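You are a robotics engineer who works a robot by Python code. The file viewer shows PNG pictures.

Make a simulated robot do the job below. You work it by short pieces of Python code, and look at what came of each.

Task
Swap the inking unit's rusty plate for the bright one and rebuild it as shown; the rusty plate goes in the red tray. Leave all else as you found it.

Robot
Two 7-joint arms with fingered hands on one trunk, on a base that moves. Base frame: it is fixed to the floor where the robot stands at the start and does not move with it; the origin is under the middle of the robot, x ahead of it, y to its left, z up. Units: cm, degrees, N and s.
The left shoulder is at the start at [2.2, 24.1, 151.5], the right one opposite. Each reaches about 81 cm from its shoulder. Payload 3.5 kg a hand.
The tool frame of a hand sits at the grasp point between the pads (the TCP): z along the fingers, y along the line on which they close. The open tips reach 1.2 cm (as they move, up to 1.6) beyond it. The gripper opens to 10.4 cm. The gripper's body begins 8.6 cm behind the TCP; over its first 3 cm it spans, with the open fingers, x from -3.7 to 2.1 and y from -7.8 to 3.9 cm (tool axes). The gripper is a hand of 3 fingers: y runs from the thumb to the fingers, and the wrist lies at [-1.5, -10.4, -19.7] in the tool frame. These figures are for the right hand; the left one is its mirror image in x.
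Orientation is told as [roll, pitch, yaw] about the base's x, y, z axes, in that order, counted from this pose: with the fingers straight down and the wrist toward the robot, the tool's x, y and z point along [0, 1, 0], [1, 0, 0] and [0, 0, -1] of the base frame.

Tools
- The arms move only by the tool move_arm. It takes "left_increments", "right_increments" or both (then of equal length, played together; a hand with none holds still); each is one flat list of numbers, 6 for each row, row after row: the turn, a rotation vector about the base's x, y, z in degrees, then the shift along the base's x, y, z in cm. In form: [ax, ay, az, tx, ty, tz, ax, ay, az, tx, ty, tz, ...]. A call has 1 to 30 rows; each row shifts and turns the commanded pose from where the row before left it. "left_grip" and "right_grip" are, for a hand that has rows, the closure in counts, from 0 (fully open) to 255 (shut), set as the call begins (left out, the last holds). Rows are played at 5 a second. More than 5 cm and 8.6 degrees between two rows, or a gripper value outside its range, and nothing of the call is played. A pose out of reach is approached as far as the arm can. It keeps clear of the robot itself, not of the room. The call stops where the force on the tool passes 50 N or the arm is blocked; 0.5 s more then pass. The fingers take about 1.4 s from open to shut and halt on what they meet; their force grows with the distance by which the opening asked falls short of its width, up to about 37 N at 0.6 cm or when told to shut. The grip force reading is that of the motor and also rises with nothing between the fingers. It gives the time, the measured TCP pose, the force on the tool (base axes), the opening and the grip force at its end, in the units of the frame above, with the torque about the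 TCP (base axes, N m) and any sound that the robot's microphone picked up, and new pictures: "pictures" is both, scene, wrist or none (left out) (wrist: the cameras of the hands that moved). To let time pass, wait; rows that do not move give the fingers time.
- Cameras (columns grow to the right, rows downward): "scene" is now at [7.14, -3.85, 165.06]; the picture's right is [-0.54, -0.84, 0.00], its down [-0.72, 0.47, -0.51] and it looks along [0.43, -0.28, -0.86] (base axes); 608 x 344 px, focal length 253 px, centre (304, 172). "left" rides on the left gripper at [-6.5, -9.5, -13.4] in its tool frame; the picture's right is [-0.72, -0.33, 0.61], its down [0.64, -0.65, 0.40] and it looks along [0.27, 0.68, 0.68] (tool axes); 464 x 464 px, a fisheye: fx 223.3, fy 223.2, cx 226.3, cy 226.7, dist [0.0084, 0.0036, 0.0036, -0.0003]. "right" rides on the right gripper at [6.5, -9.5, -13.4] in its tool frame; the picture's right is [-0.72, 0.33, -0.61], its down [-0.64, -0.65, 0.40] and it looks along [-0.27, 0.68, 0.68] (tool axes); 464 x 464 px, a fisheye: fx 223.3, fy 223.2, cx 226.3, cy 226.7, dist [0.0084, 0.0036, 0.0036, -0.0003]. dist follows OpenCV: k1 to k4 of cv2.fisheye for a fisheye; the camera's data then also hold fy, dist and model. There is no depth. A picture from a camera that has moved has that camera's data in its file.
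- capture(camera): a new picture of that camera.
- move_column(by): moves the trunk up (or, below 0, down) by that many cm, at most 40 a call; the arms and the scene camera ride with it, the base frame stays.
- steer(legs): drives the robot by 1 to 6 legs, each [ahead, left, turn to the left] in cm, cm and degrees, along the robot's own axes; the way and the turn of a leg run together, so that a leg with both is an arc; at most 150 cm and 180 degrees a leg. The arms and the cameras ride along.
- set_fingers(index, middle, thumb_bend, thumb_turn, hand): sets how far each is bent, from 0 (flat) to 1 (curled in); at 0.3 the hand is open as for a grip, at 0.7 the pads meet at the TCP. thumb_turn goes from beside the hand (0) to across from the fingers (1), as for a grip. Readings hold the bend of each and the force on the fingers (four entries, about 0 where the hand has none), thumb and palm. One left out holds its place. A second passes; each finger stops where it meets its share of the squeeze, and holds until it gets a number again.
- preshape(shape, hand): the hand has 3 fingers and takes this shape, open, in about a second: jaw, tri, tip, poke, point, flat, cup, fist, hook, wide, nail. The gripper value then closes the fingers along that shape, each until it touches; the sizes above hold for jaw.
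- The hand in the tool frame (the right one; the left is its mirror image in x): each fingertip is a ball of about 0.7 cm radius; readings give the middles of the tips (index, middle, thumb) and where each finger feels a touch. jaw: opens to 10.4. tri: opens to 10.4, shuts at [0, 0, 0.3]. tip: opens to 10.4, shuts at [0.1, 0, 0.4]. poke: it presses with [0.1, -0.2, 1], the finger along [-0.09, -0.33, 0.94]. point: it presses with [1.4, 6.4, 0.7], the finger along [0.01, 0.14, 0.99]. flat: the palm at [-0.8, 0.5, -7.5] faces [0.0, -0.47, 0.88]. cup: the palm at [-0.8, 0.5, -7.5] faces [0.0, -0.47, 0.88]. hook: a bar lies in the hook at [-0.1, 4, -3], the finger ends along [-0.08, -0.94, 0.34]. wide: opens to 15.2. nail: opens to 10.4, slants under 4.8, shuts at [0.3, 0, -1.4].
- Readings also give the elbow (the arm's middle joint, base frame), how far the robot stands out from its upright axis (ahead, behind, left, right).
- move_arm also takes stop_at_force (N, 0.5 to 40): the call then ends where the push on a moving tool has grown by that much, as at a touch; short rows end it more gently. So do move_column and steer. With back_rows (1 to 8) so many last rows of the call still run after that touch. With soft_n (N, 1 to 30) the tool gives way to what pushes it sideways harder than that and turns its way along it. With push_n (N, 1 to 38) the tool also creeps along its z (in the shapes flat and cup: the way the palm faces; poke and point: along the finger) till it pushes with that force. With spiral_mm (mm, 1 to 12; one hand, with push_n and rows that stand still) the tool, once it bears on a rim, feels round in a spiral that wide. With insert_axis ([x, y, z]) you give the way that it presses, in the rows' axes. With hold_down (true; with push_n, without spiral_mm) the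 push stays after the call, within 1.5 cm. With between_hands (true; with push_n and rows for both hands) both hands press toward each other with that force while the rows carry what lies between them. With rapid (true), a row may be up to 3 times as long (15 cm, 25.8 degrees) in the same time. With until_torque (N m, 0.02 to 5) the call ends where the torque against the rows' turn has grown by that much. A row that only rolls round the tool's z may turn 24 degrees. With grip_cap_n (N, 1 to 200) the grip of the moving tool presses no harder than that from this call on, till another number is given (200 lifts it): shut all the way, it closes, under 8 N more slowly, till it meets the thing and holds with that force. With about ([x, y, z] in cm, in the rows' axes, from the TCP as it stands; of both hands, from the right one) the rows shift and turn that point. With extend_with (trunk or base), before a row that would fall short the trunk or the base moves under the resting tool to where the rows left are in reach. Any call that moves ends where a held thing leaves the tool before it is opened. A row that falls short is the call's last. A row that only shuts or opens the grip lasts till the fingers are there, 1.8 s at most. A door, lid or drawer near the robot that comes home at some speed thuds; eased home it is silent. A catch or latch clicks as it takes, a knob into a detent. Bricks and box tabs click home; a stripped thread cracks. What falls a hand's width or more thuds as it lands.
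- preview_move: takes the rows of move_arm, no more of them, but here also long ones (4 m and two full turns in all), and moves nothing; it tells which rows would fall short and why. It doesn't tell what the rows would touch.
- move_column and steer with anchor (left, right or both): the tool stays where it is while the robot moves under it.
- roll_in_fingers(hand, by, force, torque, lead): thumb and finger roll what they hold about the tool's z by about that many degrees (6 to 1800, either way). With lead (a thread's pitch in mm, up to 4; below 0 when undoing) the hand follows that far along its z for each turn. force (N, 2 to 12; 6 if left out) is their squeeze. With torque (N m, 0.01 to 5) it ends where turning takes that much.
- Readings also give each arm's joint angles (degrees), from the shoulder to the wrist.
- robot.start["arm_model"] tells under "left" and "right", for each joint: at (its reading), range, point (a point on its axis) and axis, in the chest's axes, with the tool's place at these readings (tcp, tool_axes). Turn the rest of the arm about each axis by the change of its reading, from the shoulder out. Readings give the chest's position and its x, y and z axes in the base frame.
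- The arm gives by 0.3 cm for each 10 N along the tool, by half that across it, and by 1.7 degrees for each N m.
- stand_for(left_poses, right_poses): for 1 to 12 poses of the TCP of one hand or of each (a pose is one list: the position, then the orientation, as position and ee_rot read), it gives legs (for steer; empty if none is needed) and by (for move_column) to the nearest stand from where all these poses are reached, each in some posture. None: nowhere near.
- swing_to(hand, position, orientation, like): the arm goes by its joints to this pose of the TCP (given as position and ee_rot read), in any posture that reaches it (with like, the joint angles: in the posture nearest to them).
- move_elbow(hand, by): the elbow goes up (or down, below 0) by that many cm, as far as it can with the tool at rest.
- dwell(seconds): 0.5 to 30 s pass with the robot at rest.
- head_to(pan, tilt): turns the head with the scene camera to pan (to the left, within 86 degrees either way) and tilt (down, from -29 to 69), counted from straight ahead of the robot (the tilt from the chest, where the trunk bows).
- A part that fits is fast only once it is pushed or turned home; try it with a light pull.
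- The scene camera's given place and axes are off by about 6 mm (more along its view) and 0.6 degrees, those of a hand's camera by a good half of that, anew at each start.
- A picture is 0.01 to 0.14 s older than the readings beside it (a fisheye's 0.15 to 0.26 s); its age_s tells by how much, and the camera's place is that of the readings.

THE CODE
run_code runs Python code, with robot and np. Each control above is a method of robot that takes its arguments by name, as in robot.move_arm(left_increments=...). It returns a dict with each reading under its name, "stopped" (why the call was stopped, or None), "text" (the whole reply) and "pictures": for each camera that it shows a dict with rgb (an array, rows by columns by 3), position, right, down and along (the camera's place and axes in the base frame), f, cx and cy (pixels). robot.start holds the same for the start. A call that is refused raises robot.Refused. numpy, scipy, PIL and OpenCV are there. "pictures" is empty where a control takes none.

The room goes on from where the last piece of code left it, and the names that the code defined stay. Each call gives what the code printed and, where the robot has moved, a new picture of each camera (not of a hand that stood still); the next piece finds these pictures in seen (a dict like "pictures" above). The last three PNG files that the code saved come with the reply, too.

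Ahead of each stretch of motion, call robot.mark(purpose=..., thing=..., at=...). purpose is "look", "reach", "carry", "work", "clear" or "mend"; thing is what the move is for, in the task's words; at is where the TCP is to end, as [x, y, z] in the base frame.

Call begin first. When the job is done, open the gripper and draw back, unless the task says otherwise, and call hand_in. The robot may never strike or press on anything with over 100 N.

Request:
begin()

```text
The code runs in /workdir/runs/start0.
t: 0.0
left_position: [28.15, -3.28, 102.47]
left_ee_rot: [-0.1, 0.0, -0.1]
left_contact_force: [-0.4, -0.7, 0.4]
left_moment: [0.0, 0.01, 0.04]
left_opening: 10.37
left_grip_force: 0.0
left_shape: jaw
left_bend: [0.3, 0.3, 0.3, 0.97]
left_finger forces: [0.1, 0.1, 0.1, 0.1, 0.0, 0.0]
left_fingertips: [[-0.61, 5.82, 0.38], [1.18, 5.88, 0.39], [-0.02, -5.97, 0.2]]
left_joint angles: [0.9, 2.0, -60.3, 99.2, -30.7, -79.3, 61.4]
left_elbow: [3.54, 22.82, 121.2]
right_position: [31.48, -43.2, 100.47]
right_ee_rot: [-0.1, 0.0, 0.1]
right_contact_force: [0.5, 0.1, 0.2]
right_moment: [-0.02, -0.02, -0.02]
right_opening: 10.36
right_grip_force: 0.0
right_shape: jaw
right_bend: [0.3, 0.3, 0.3, 0.97]
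right_finger forces: [0.1, 0.0, 0.0, 0.0, 0.0, 0.0]
right_fingertips: [[0.58, 5.8, 0.32], [-1.12, 5.9, 0.38], [0.02, -5.93, 0.19]]
right_joint angles: [-23.7, 30.5, 13.6, 99.0, 39.6, -44.2, -10.0]
right_elbow: [-5.96, -39.68, 127.0]
trunk travel left (down, up): [-60.9, 14.5]
robot x, y, heading: [0.2, 0.38, -0.2]
stands out: [39.1, 24.0, 30.6, 49.0]
chest position: [0.12, 0.09, 151.44]
chest axes: [[1.0, 0.0, -0.0047], [0.0, 1.0, 0.0], [0.0047, 0.0, 1.0]]
head pan, tilt: [-33.0, 59.1]
at 0 s; pictures: scene, right, left
```

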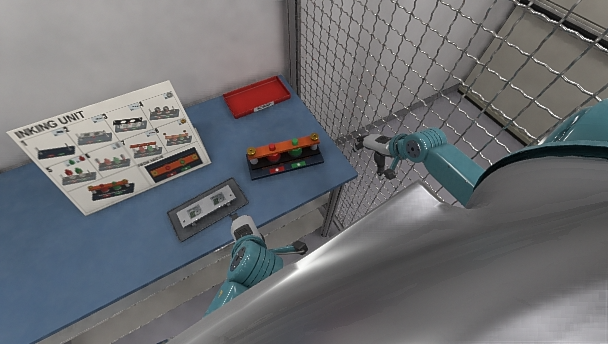

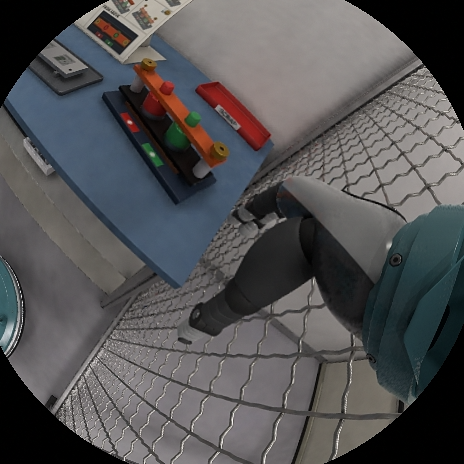

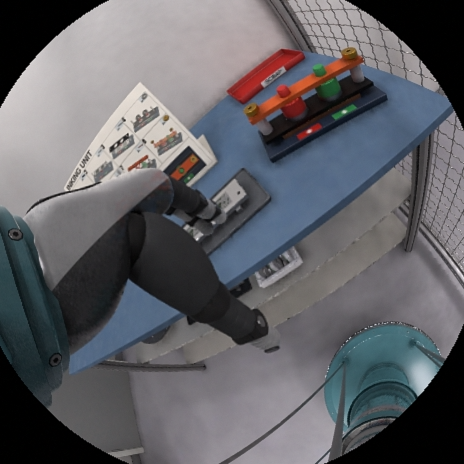

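```python
import numpy as np, cv2, json
from PIL import Image
st=robot.start
print(st.keys())
P=st['pictures']
for k,v in P.items():
    print(k,{a:(b if a!='rgb' else b.shape) for a,b in v.items()})
print(st['arm_model'])
def crop(p,x0,y0,x1,y1,s,name):
    im=Image.fromarray(p['rgb'] if isinstance(p,dict) else p).crop((x0,y0,x1,y1)).resize((int((x1-x0)*s),int((y1-y0)*s)),Image.LANCZOS); im.save(name)
crop(P['scene'],0,70,220,225,6,'a.png')
crop(P['scene'],150,65,370,250,6,'b.png')
crop(P['right'],20,0,290,220,5,'c.png')
```

```text
dict_keys(['stopped', 'text', 't', 'left_position', 'left_ee_rot', 'left_contact_force', 'left_moment', 'left_opening', 'left_grip_force', 'left_shape', 'left_bend', 'left_finger forces', 'left_fingertips', 'left_joint angles', 'left_elbow', 'right_position', 'right_ee_rot', 'right_contact_force', 'right_moment', 'right_opening', 'right_grip_force', 'right_shape', 'right_bend', 'right_finger forces', 'right_fingertips', 'right_joint angles', 'right_elbow', 'trunk travel left (down, up)', 'robot x, y, heading', 'stands out', 'chest position', 'chest axes', 'head pan, tilt', 'pictures', 'arm_model'])
scene {'position': array([  7.14,  -3.85, 165.06]), 'right': array([-0.5447, -0.8387,  0.    ]), 'down': array([-0.7198,  0.4675, -0.5131]), 'along': array([ 0.4303, -0.2795, -0.8583]), 'f': 252.6, 'cx': 304.0, 'cy': 172.0, 'age_s': 0.044, 'rgb': (344, 608, 3)}
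right {'position': array([ 22.02, -36.91, 113.88]), 'right': array([ 0.3252, -0.7183,  0.6149]), 'down': array([-0.6529, -0.641 , -0.4035]), 'along': array([ 0.6841, -0.2703, -0.6774]), 'f': 223.3, 'cx': 226.3, 'cy': 226.7, 'fy': 223.2, 'dist': array([ 0.0084,  0.0036,  0.0036, -0.0003]), 'model': 'fisheye', 'age_s': 0.213, 'rgb': (464, 464, 3)}
left {'position': array([ 18.64,  -9.79, 115.96]), 'right': array([-0.326 , -0.7194, -0.6133]), 'down': array([-0.6523,  0.6408, -0.4049]), 'along': array([ 0.6843,  0.2681, -0.6782]), 'f': 223.3, 'cx': 226.3, 'cy': 226.7, 'fy': 223.2, 'dist': array([ 0.0084,  0.0036,  0.0036, -0.0003]), 'model': 'fisheye', 'age_s': 0.185, 'rgb': (464, 464, 3)}
{'left': {'at': [0.87, 1.98, -60.31, 99.23, -30.7, -79.34, 61.36], 'range': [[-66.0, 170.0], [-23.0, 147.0], [-147.0, 147.0], [2.0, 144.0], [-164.0, 164.0], [-115.0, 115.0], [-172.0, 172.0]], 'point': [[2.0, 17.35, 0.0], [2.0, 24.05, 0.0], [2.14, 24.36, -9.04], [3.88, 22.6, -30.2], [8.49, 14.61, -31.82], [17.71, -1.71, -29.2], [21.04, -1.71, -33.58]], 'axis': [[0.0, -1.0, 0.0], [0.9999, 0.0, 0.0152], [-0.0152, -0.0346, 0.9993], [-0.8684, -0.495, -0.0303], [-0.4868, 0.8625, -0.1381], [-0.6984, -0.4793, -0.5315], [-0.6056, 0.0, 0.7958]], 'slides': [False, False, False, False, False, False, False], 'tcp': [28.24, -3.22, -48.88], 'tool_axes': [[0.0, 1.0, 0.0], [1.0, 0.0, 0.0047], [0.0047, 0.0, -1.0]]}, 'right': {'at': [-23.67, 30.5, 13.62, 98.97, 39.57, -44.23, -9.96], 'range': [[-66.0, 170.0], [-23.0, 147.0], [-147.0, 147.0], [2.0, 144.0], [-164.0, 164.0], [-115.0, 115.0], [-172.0, 172.0]], 'point': [[2.0, -17.35, 0.0], [2.0, -24.05, 0.0], [-1.13, -28.64, -7.14], [-5.74, -39.94, -24.61], [2.44, -42.55, -28.35], [21.0, -44.85, -31.27], [24.33, -44.86, -35.65]], 'axis': [[0.0, -1.0, 0.0], [-0.9159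, 0.0, 0.4015], [-0.3459, -0.5075, -0.7892], [-0.0176, -0.8374, 0.5463], [0.9806, -0.1213, -0.1543], [-0.1381, -0.985, -0.1034], [0.6054, -0.0013, -0.796]], 'slides': [False, False, False, False, False, False, False], 'tcp': [31.53, -43.37, -50.95], 'tool_axes': [[0.0005, 1.0, -0.0013], [1.0, -0.0005, 0.0044], [0.0044, -0.0013, -1.0]]}}
at 0 s; pictures: a.png, b.png, c.png
```

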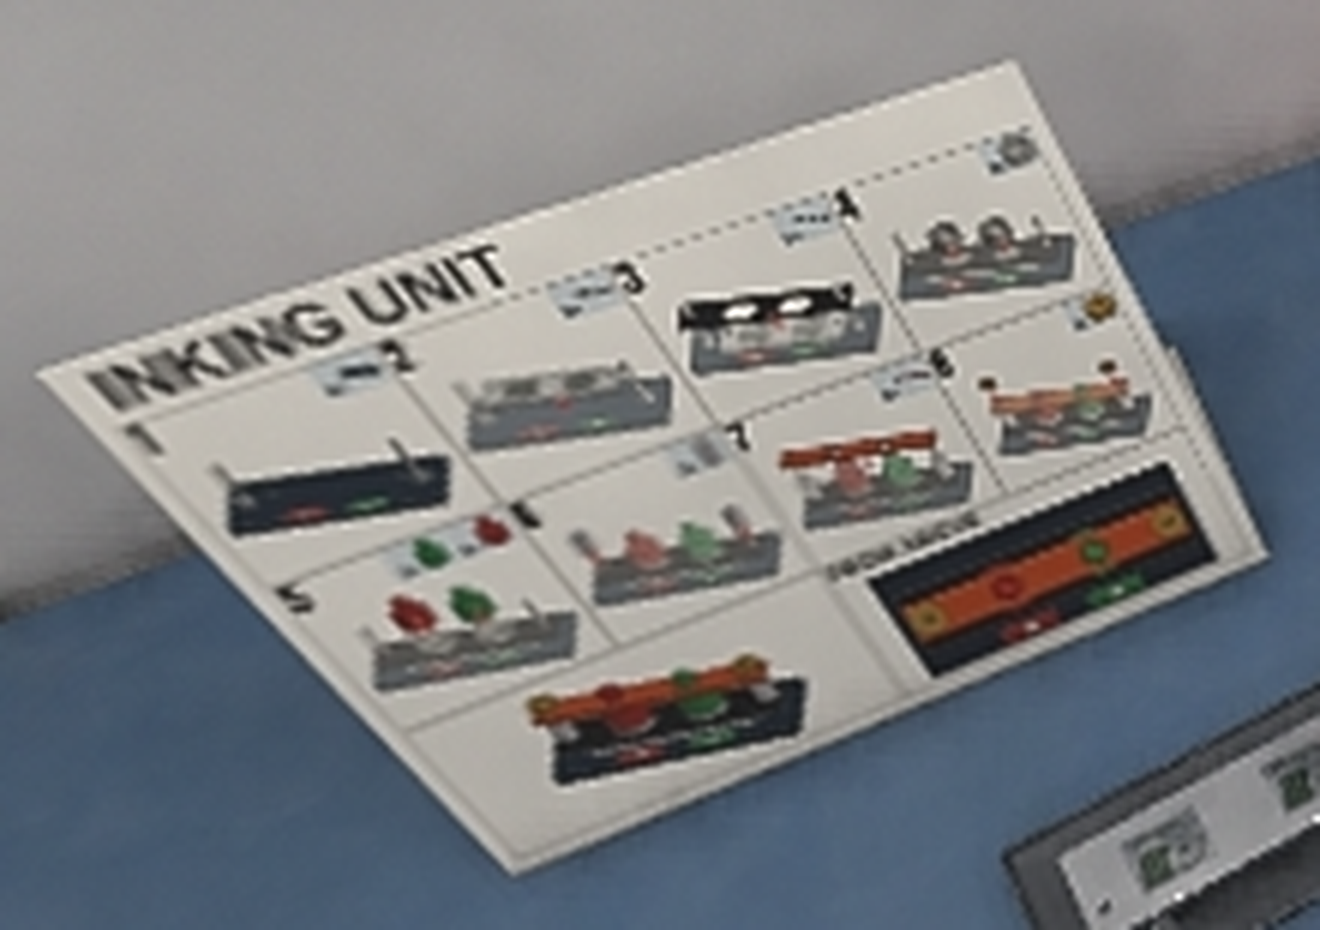

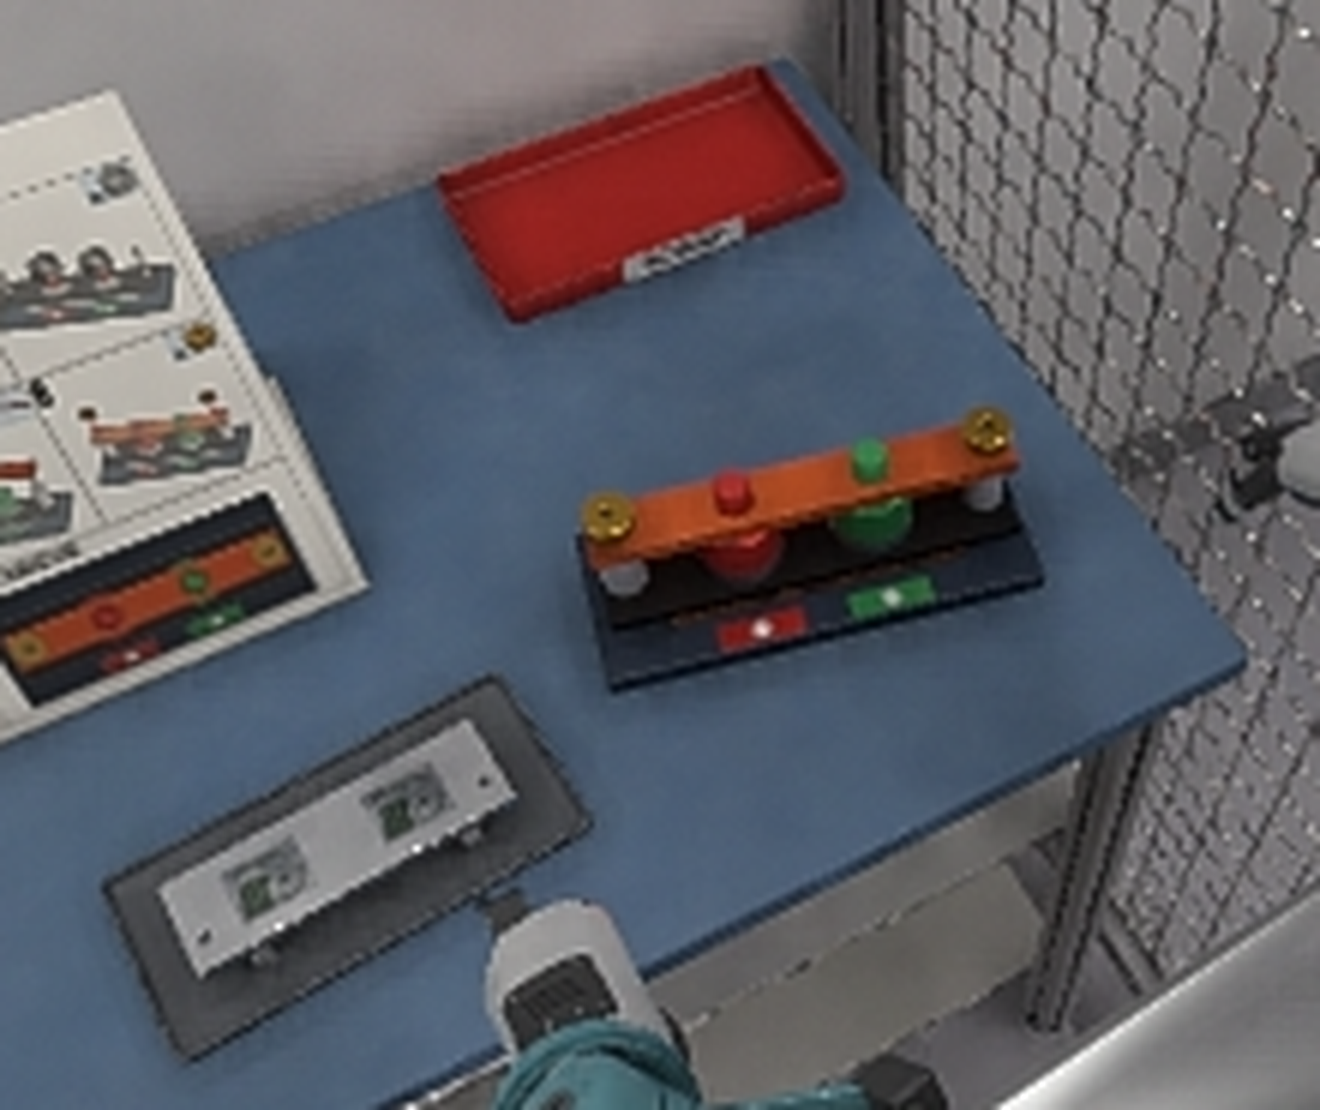

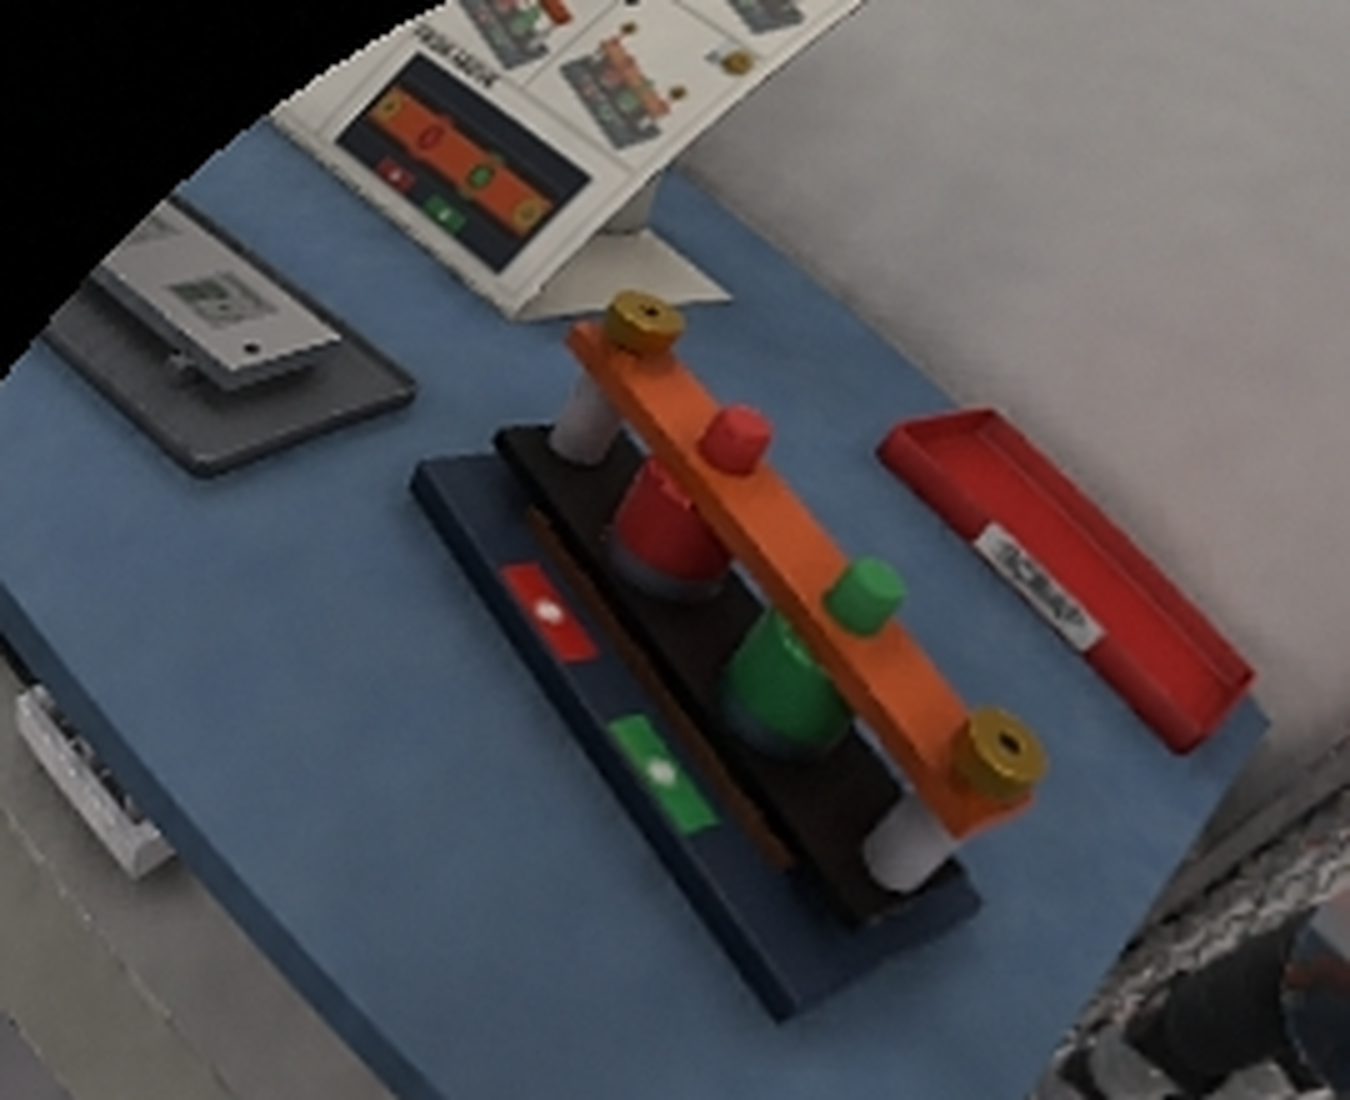

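```python
def cap(cam):
    r=robot.capture(camera=cam)
    return r['pictures'][cam]
def avg(cam,n=6):
    ps=[cap(cam) for i in range(n)]
    p=dict(ps[0]); p['rgb']=np.mean([q['rgb'].astype(float) for q in ps],0).round().astype(np.uint8)
    return p
S0=avg('scene');L0=avg('left');R0=avg('right')
crop(L0,210,30,410,180,7,'a.png')
crop(L0,50,70,290,260,6,'b.png')
crop(R0,90,40,240,220,7,'c.png')
```

```text
at 0 s; pictures: a.png, b.png, c.png
```

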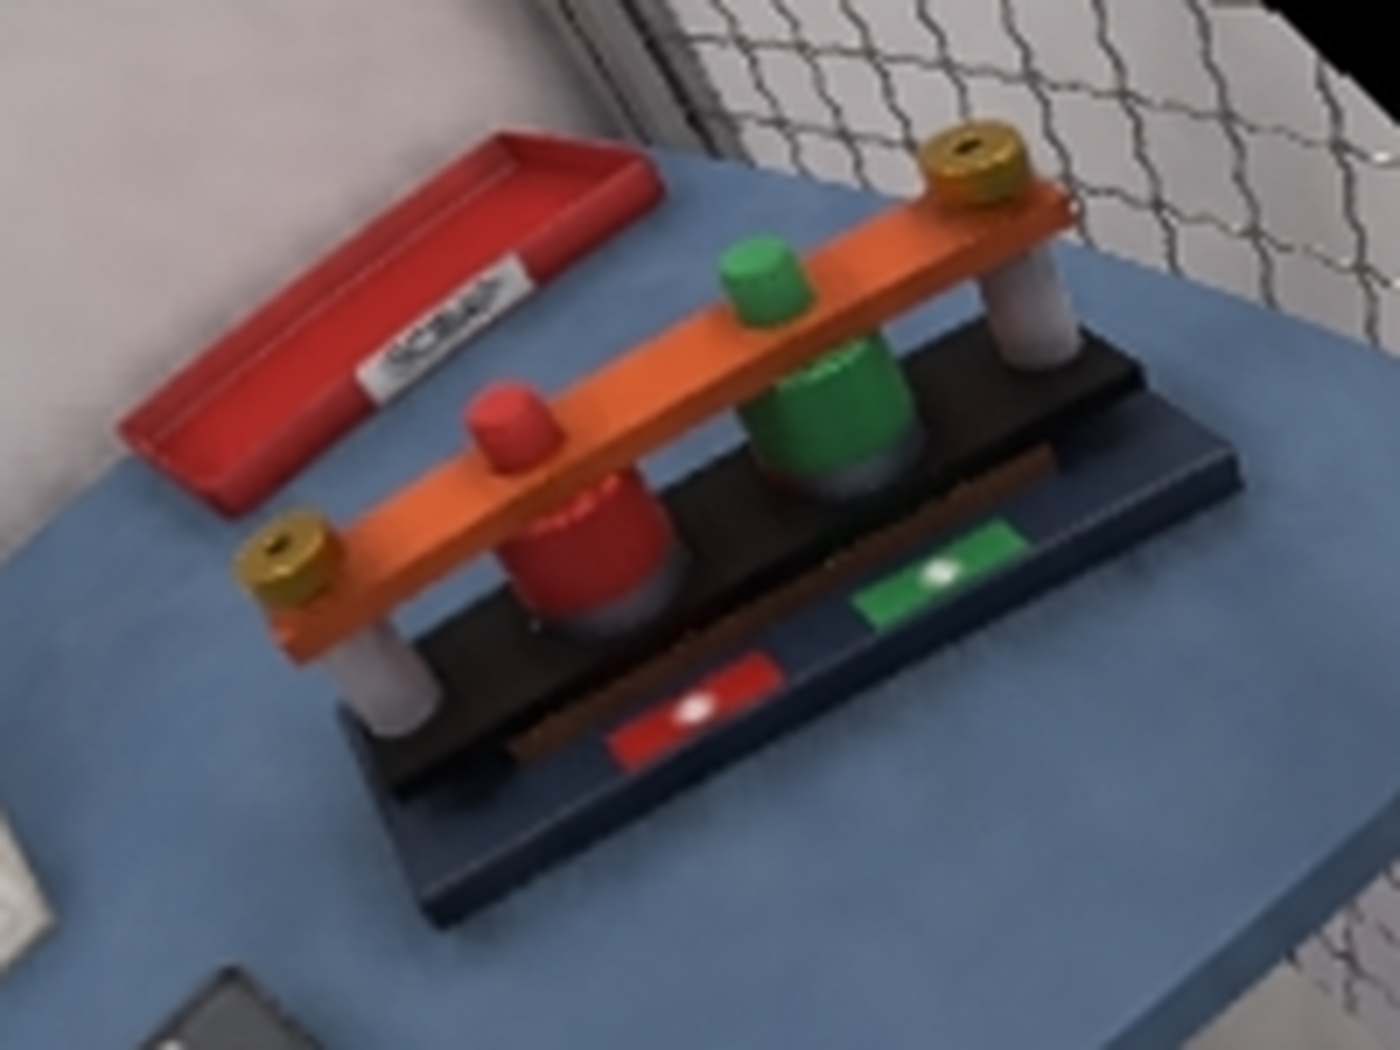

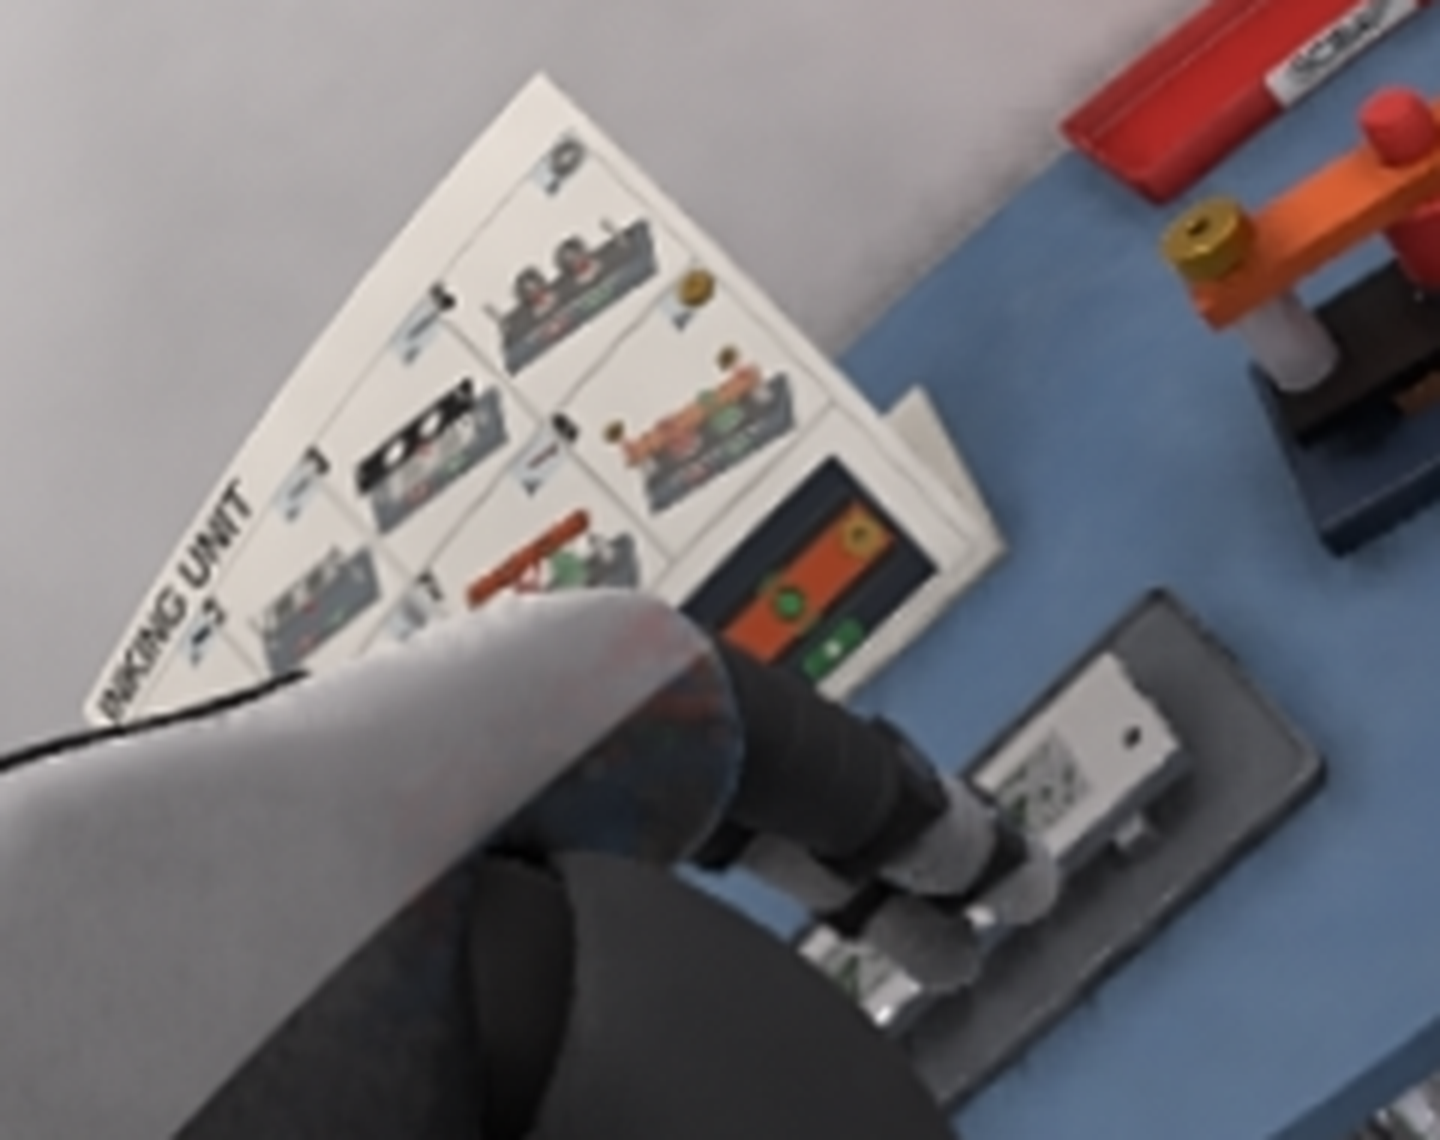

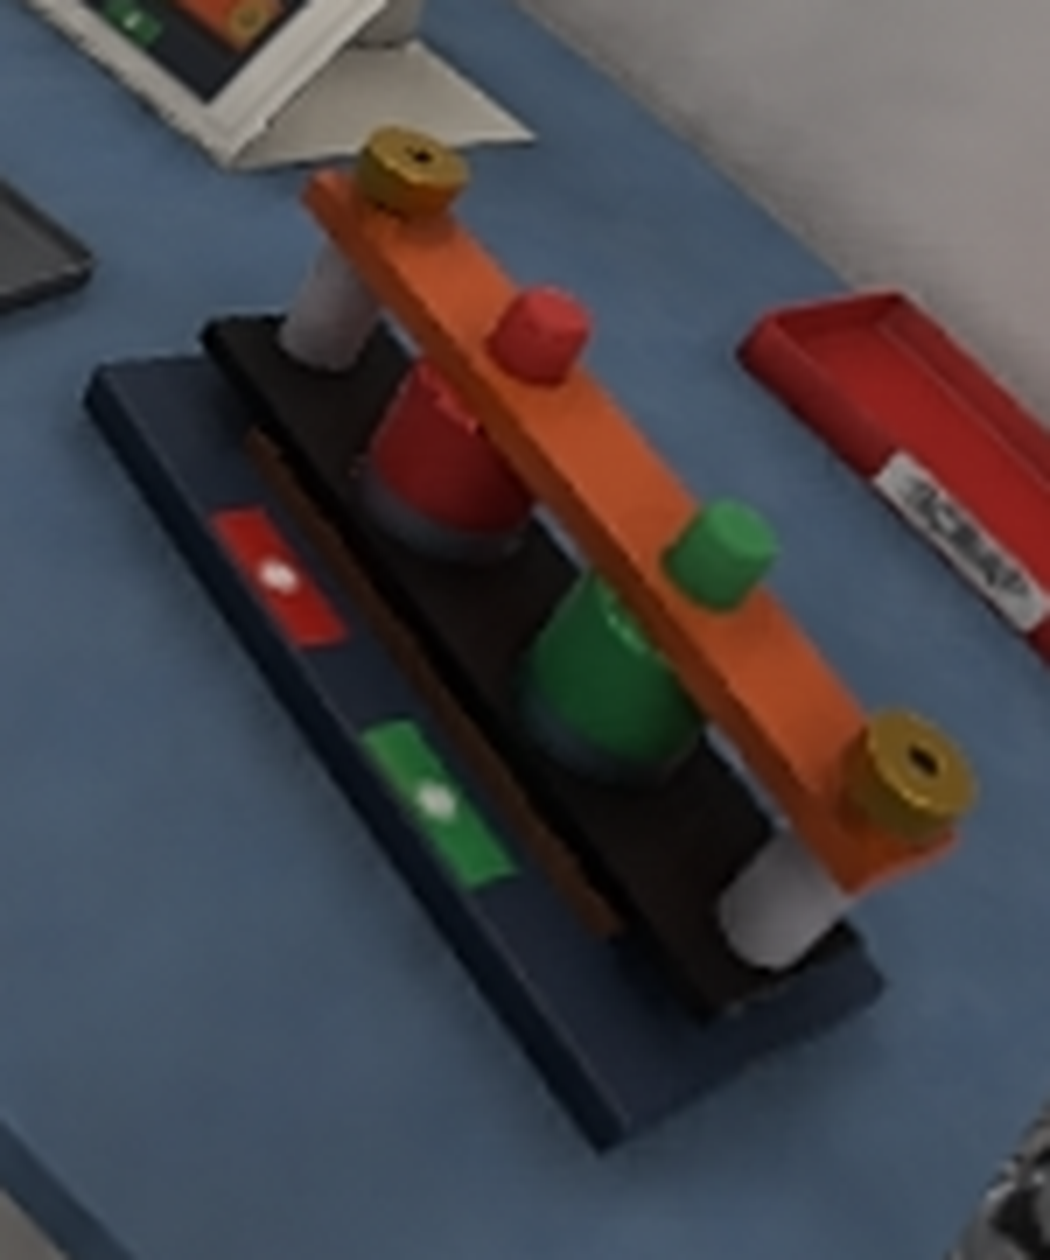

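```python
from scipy.spatial.transform import Rotation as Rot
from scipy.optimize import least_squares
np.set_printoptions(precision=2,suppress=True,linewidth=160)
def axes(p):
    M=np.array([p['right'],p['down'],p['along']],float)
    U,_,Vt=np.linalg.svd(M); return U@Vt
def ray(p,u,v):
    if p.get('model')=='fisheye':
        x=(u-p['cx'])/p['f']; y=(v-p['cy'])/p['fy']; td=np.hypot(x,y); k=p['dist']; t=td
        for i in range(20): t=td/(1+k[0]*t**2+k[1]*t**4+k[2]*t**6+k[3]*t**8)
        d=np.array([np.sin(t)*x/max(td,1e-9),np.sin(t)*y/max(td,1e-9),np.cos(t)])
    else:
        d=np.array([(u-p['cx'])/p['f'],(v-p['cy'])/p['f'],1]); d/=np.linalg.norm(d)
    return np.array(p['position'],float),axes(p).T@d
def proj(p,X):
    X=np.asarray(X,float); c=(X-np.array(p['position']))@axes(p).T
    if p.get('model')=='fisheye':
        r=np.hypot(c[...,0],c[...,1]); t=np.arctan2(r,c[...,2]); k=p['dist']
        td=t*(1+k[0]*t**2+k[1]*t**4+k[2]*t**6+k[3]*t**8); r=np.maximum(r,1e-9)
        return np.stack([p['cx']+p['f']*td*c[...,0]/r,p['cy']+p['fy']*td*c[...,1]/r],-1)
    return np.stack([p['cx']+p['f']*c[...,0]/c[...,2],p['cy']+p['f']*c[...,1]/c[...,2]],-1)
def onz(p,u,v,z):
    o,d=ray(p,u,v); return o+d*(z-o[2])/d[2]
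def tri(obs):
    A=np.zeros((3,3));b=np.zeros(3)
    for p,(u,v) in obs:
        o,d=ray(p,u,v); M=np.eye(3)-np.outer(d,d); A+=M;b+=M@o
    X=np.linalg.solve(A,b)
    return X,[np.round(proj(p,X)-np.array(uv),1) for p,uv in obs]
def cz(x0,y0,s): return lambda x,y:(x0+x/s-0.5,y0+y/s-0.5)
l=cz(210,30,7); r_=cz(90,40,7); s_=cz(150,65,6); r5=cz(20,0,5); l6=cz(50,70,6)
pts={'nutL':[(L0,l(280,546)),(R0,r_(420,156)),(S0,s_(607,516))],
'nutR':[(L0,l(968,147)),(R0,r_(923,761)),(S0,s_(987,427))],
'redtop':[(L0,l(505,410)),(R0,r_(553,315)),(S0,s_(732,487))],
'grntop':[(L0,l(757,260)),(R0,r_(737,530)),(S0,s_(870,452))],
'reddot':[(L0,l(695,709)),(R0,r_(279,577)),(S0,s_(762,628))],
'grndot':[(L0,l(939,573)),(R0,r_(436,802)),(S0,s_(891,597))],
'baseFL_bot':[(L0,l(442,930)),(R0,r_(84,402)),(S0,s_(613,692))],
'baseFR_bot':[(L0,l(1243,487)),(R0,r_(603,1153)),(S0,s_(1043,583))],
'platehole':[(L0,l6(1132,737)),(R0,r5(251,349)),(S0,s_(484,780))],
'trayFL':[(L0,l(230,518)),(R0,r_(738,355)),(S0,s_(517,323))],
}
for k,o in pts.items():
    print(k,*tri(o)); print('    LR',*tri(o[:2]))
```

```text
nutL [ 58.18 -16.52  96.37] [array([-2.4,  2.7]), array([ 0.5, -0.4]), array([ 2. , -0.7])]
    LR [ 57.22 -17.04  96.82] [array([0.4, 0.4]), array([ 0.4, -0.4])]
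nutR [ 51.19 -37.48  96.75] [array([-3.3,  1.5]), array([ 0.6, -0.9]), array([2.2, 0.4])]
    LR [ 50.14 -37.49  97.19] [array([0., 0.]), array([ 0., -0.])]
redtop [ 55.93 -23.3   96.36] [array([-3.1,  2.3]), array([ 0.7, -0.4]), array([ 2.2, -0.2])]
    LR [ 54.84 -23.68  96.83] [array([0.2, 0.2]), array([ 0.2, -0.2])]
grntop [ 53.39 -30.92  96.63] [array([-3.6,  1.7]), array([ 1.1, -0.5]), array([2.2, 0.4])]
    LR [ 52.2  -31.06  97.11] [array([0.1, 0.1]), array([ 0.1, -0.1])]
reddot [ 51.91 -22.01  87.78] [array([-3.2,  1.7]), array([ 0.4, -0.2]), array([ 2. , -0.1])]
    LR [ 50.96 -22.4   88.44] [array([-0.2, -0.2]), array([-0.2,  0.3])]
grndot [ 49.33 -29.6   88.02] [array([-3.4,  1.3]), array([ 0.2, -0.5]), array([2.2, 0.1])]
    LR [ 48.45 -29.84  88.63] [array([-0.3, -0.3]), array([-0.3,  0.4])]
baseFL_bot [ 53.91 -12.62  86.13] [array([-2.8,  1.6]), array([0.6, 0.2]), array([ 1.7, -0.2])]
    LR [ 52.91 -13.18  86.87] [array([-0.2, -0.2]), array([-0.2,  0.2])]
baseFR_bot [ 45.43 -38.18  87.  ] [array([-3.8,  0.1]), array([-0. , -0.5]), array([2.2, 0.7])]
    LR [ 44.58 -38.2   87.56] [array([-0.8, -0.9]), array([-0.9,  1.1])]
platehole [51.74 -3.65 88.11] [array([-2.2,  1.7]), array([0.7, 0.3]), array([ 1.3, -0.3])]
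    LR [50.92 -4.33 88.74] [array([-0.1, -0.1]), array([-0.1,  0.1])]
trayFL [ 83.58 -20.35  86.41] [array([-1.2,  1.9]), array([ 1.1, -0.5]), array([ 1.5, -0.2])]
    LR [ 81.67 -20.73  87.2 ] [array([0.6, 0.6]), array([ 0.6, -0.7])]
at 0 s; pictures: none, as the robot has not moved
```

```python
def ortho(p,z,xr,yr,s=20,grid=None,name=None):
    # picture up = +x, picture right = -y
    xs=np.arange(xr[1],xr[0],-1/s); ys=np.arange(yr[1],yr[0],-1/s)
    X,Y=np.meshgrid(xs,ys,indexing='ij')
    uv=proj(p,np.stack([X,Y,np.full_like(X,z)],-1)).astype(np.float32)
    im=cv2.remap(p['rgb'],uv[...,0],uv[...,1],cv2.INTER_CUBIC)
    if grid:
        for x in np.arange(np.ceil(xr[0]/grid)*grid,xr[1],grid):
            r=int(round((xr[1]-x)*s)); cv2.line(im,(0,r),(im.shape[1],r),(255,255,0),1); cv2.putText(im,'%g'%x,(2,r-2),0,0.45,(255,255,0),1)
        for y in np.arange(np.ceil(yr[0]/grid)*grid,yr[1],grid):
            c=int(round((yr[1]-y)*s)); cv2.line(im,(c,0),(c,im.shape[0]),(255,255,0),1); cv2.putText(im,'%g'%y,(c+2,12),0,0.45,(255,255,0),1)
    if name: Image.fromarray(im).save(name)
    return im
ortho(S0,86.5,(25,105),(-60,60),12,10,'a.png')
src=np.float32([[36/6,70+372/6],[1015/6,70+60/6],[1270/6,70+555/6],[513/6,70+877/6]])-0.5
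H=cv2.getPerspectiveTransform(src,np.float32([[0,0],[1400,0],[1400,1000],[0,1000]]))
Image.fromarray(cv2.warpPerspective(S0['rgb'],H,(1400,1000),flags=cv2.INTER_LANCZOS4)).save('b.png')
ortho(S0,88.3,(42,64),(-12,22),40,None,'c.png')
```

```text
at 0 s; pictures: a.png, b.png, c.png
```

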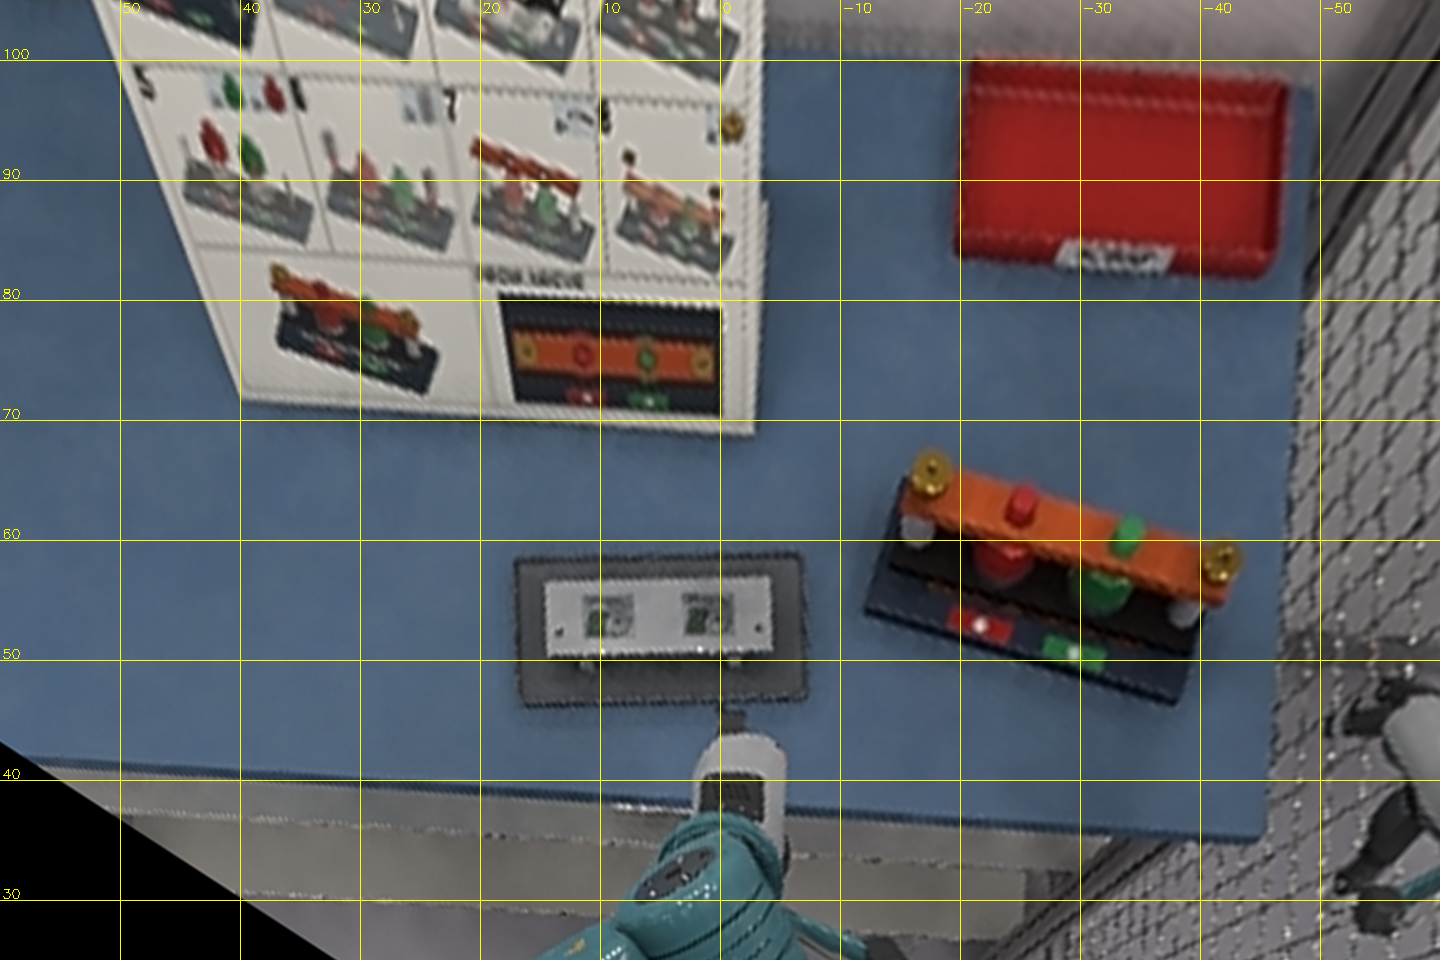

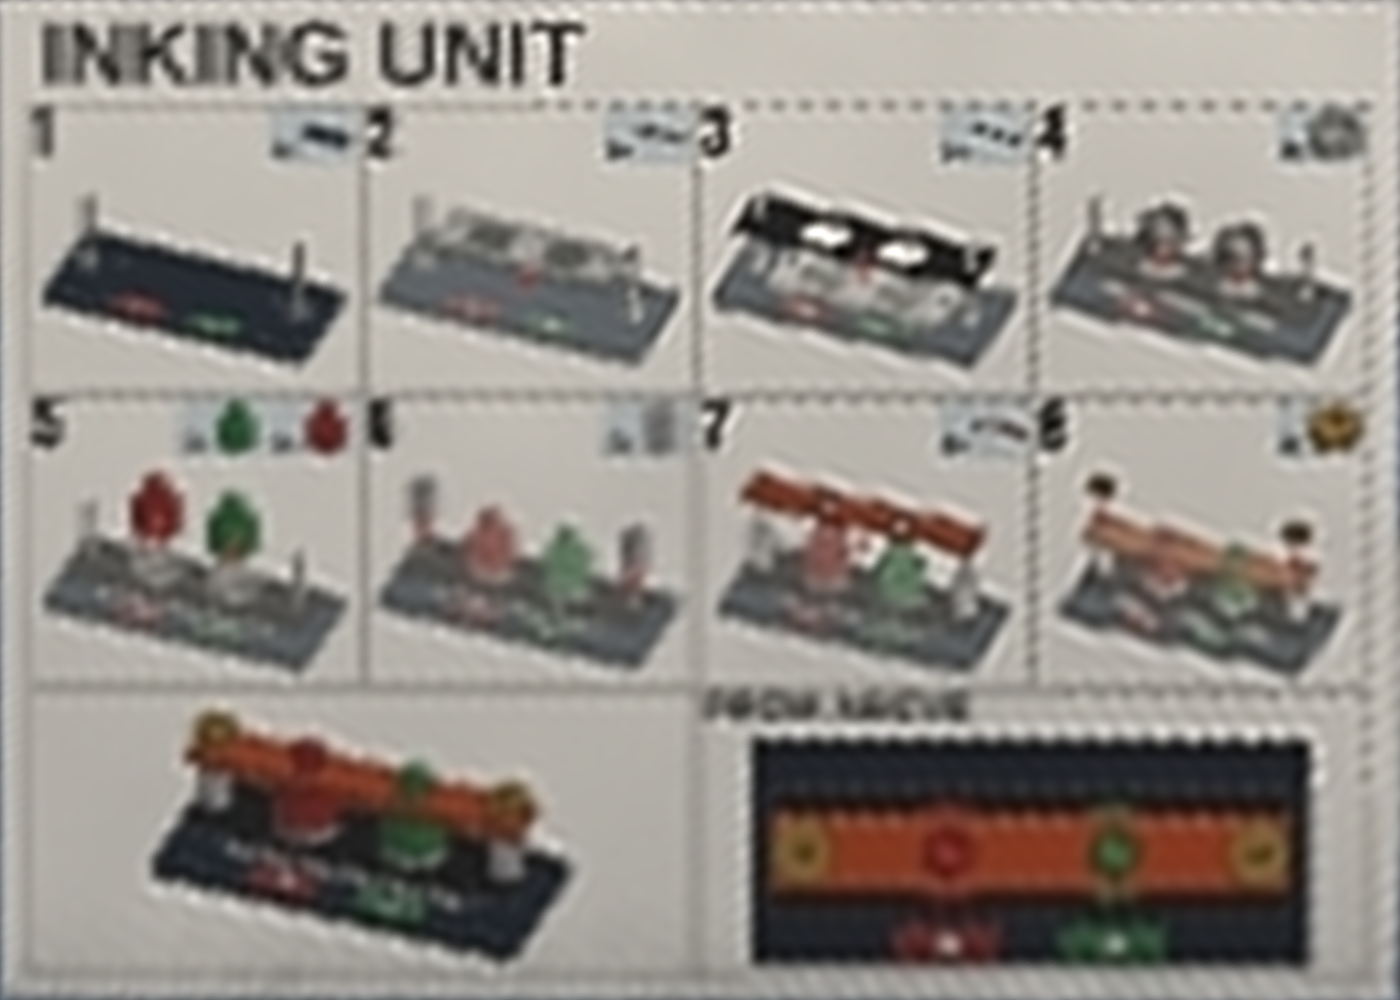

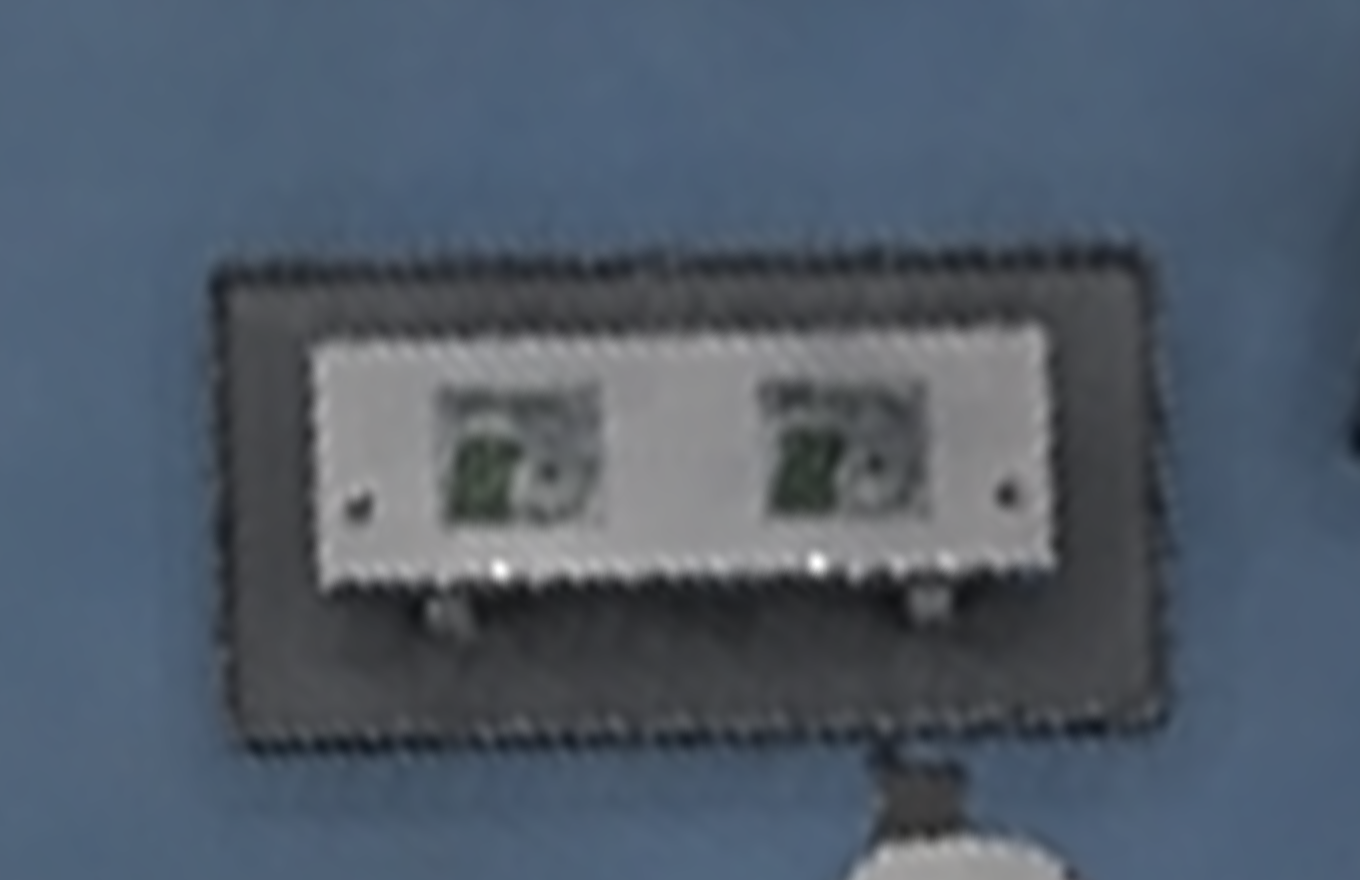

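```python
crop(S0,270,0,608,260,4,'a.png')
crop(R0,0,40,464,464,3,'b.png')
crop(L0,230,0,464,464,3,'c.png')
for name,kw in {
 'unit':dict(right_poses=[[57,-17,104,0,0,-19],[50,-37.5,104,0,0,-19],[57,-17,89,0,0,-19],[50,-37.5,89,0,0,-19]]),
 'unit+tray':dict(right_poses=[[57,-17,104,0,0,-19],[50,-37.5,104,0,0,-19],[57,-17,89,0,0,-19],[50,-37.5,89,0,0,-19],[89,-33,89,0,0,-3]]),
 'both':dict(right_poses=[[57,-17,104,0,0,-19],[50,-37.5,104,0,0,-19],[57,-17,89,0,0,-19],[50,-37.5,89,0,0,-19],[72,-33,88,0,0,-19]],left_poses=[[53.5,-27,89,0,0,-19],[53.5,-27,100,0,0,-19],[52,4,88,0,0,0]]),
 'all':dict(right_poses=[[57,-17,104,0,0,-19],[50,-37.5,104,0,0,-19],[57,-17,89,0,0,-19],[50,-37.5,89,0,0,-19],[89,-33,89,0,0,-3]],left_poses=[[53.5,-27,89,0,0,-19],[53.5,-27,100,0,0,-19],[52,4,88,0,0,0]]),
}.items():
    try:
        print(name,robot.stand_for(**kw)['text'])
    except Exception as e: print(name,'ERR',e)
```

```text
unit legs: []
by: -30.0
unit+tray legs: [[7.5, 0.0, 0.0], [0.0, 0.0, 15.0]]
by: -60.0
both legs: [[7.5, -22.5, 0.0]]
by: -40.0
all legs: None
by: None
at 0 s; pictures: scene, a.png, b.png, c.png
```

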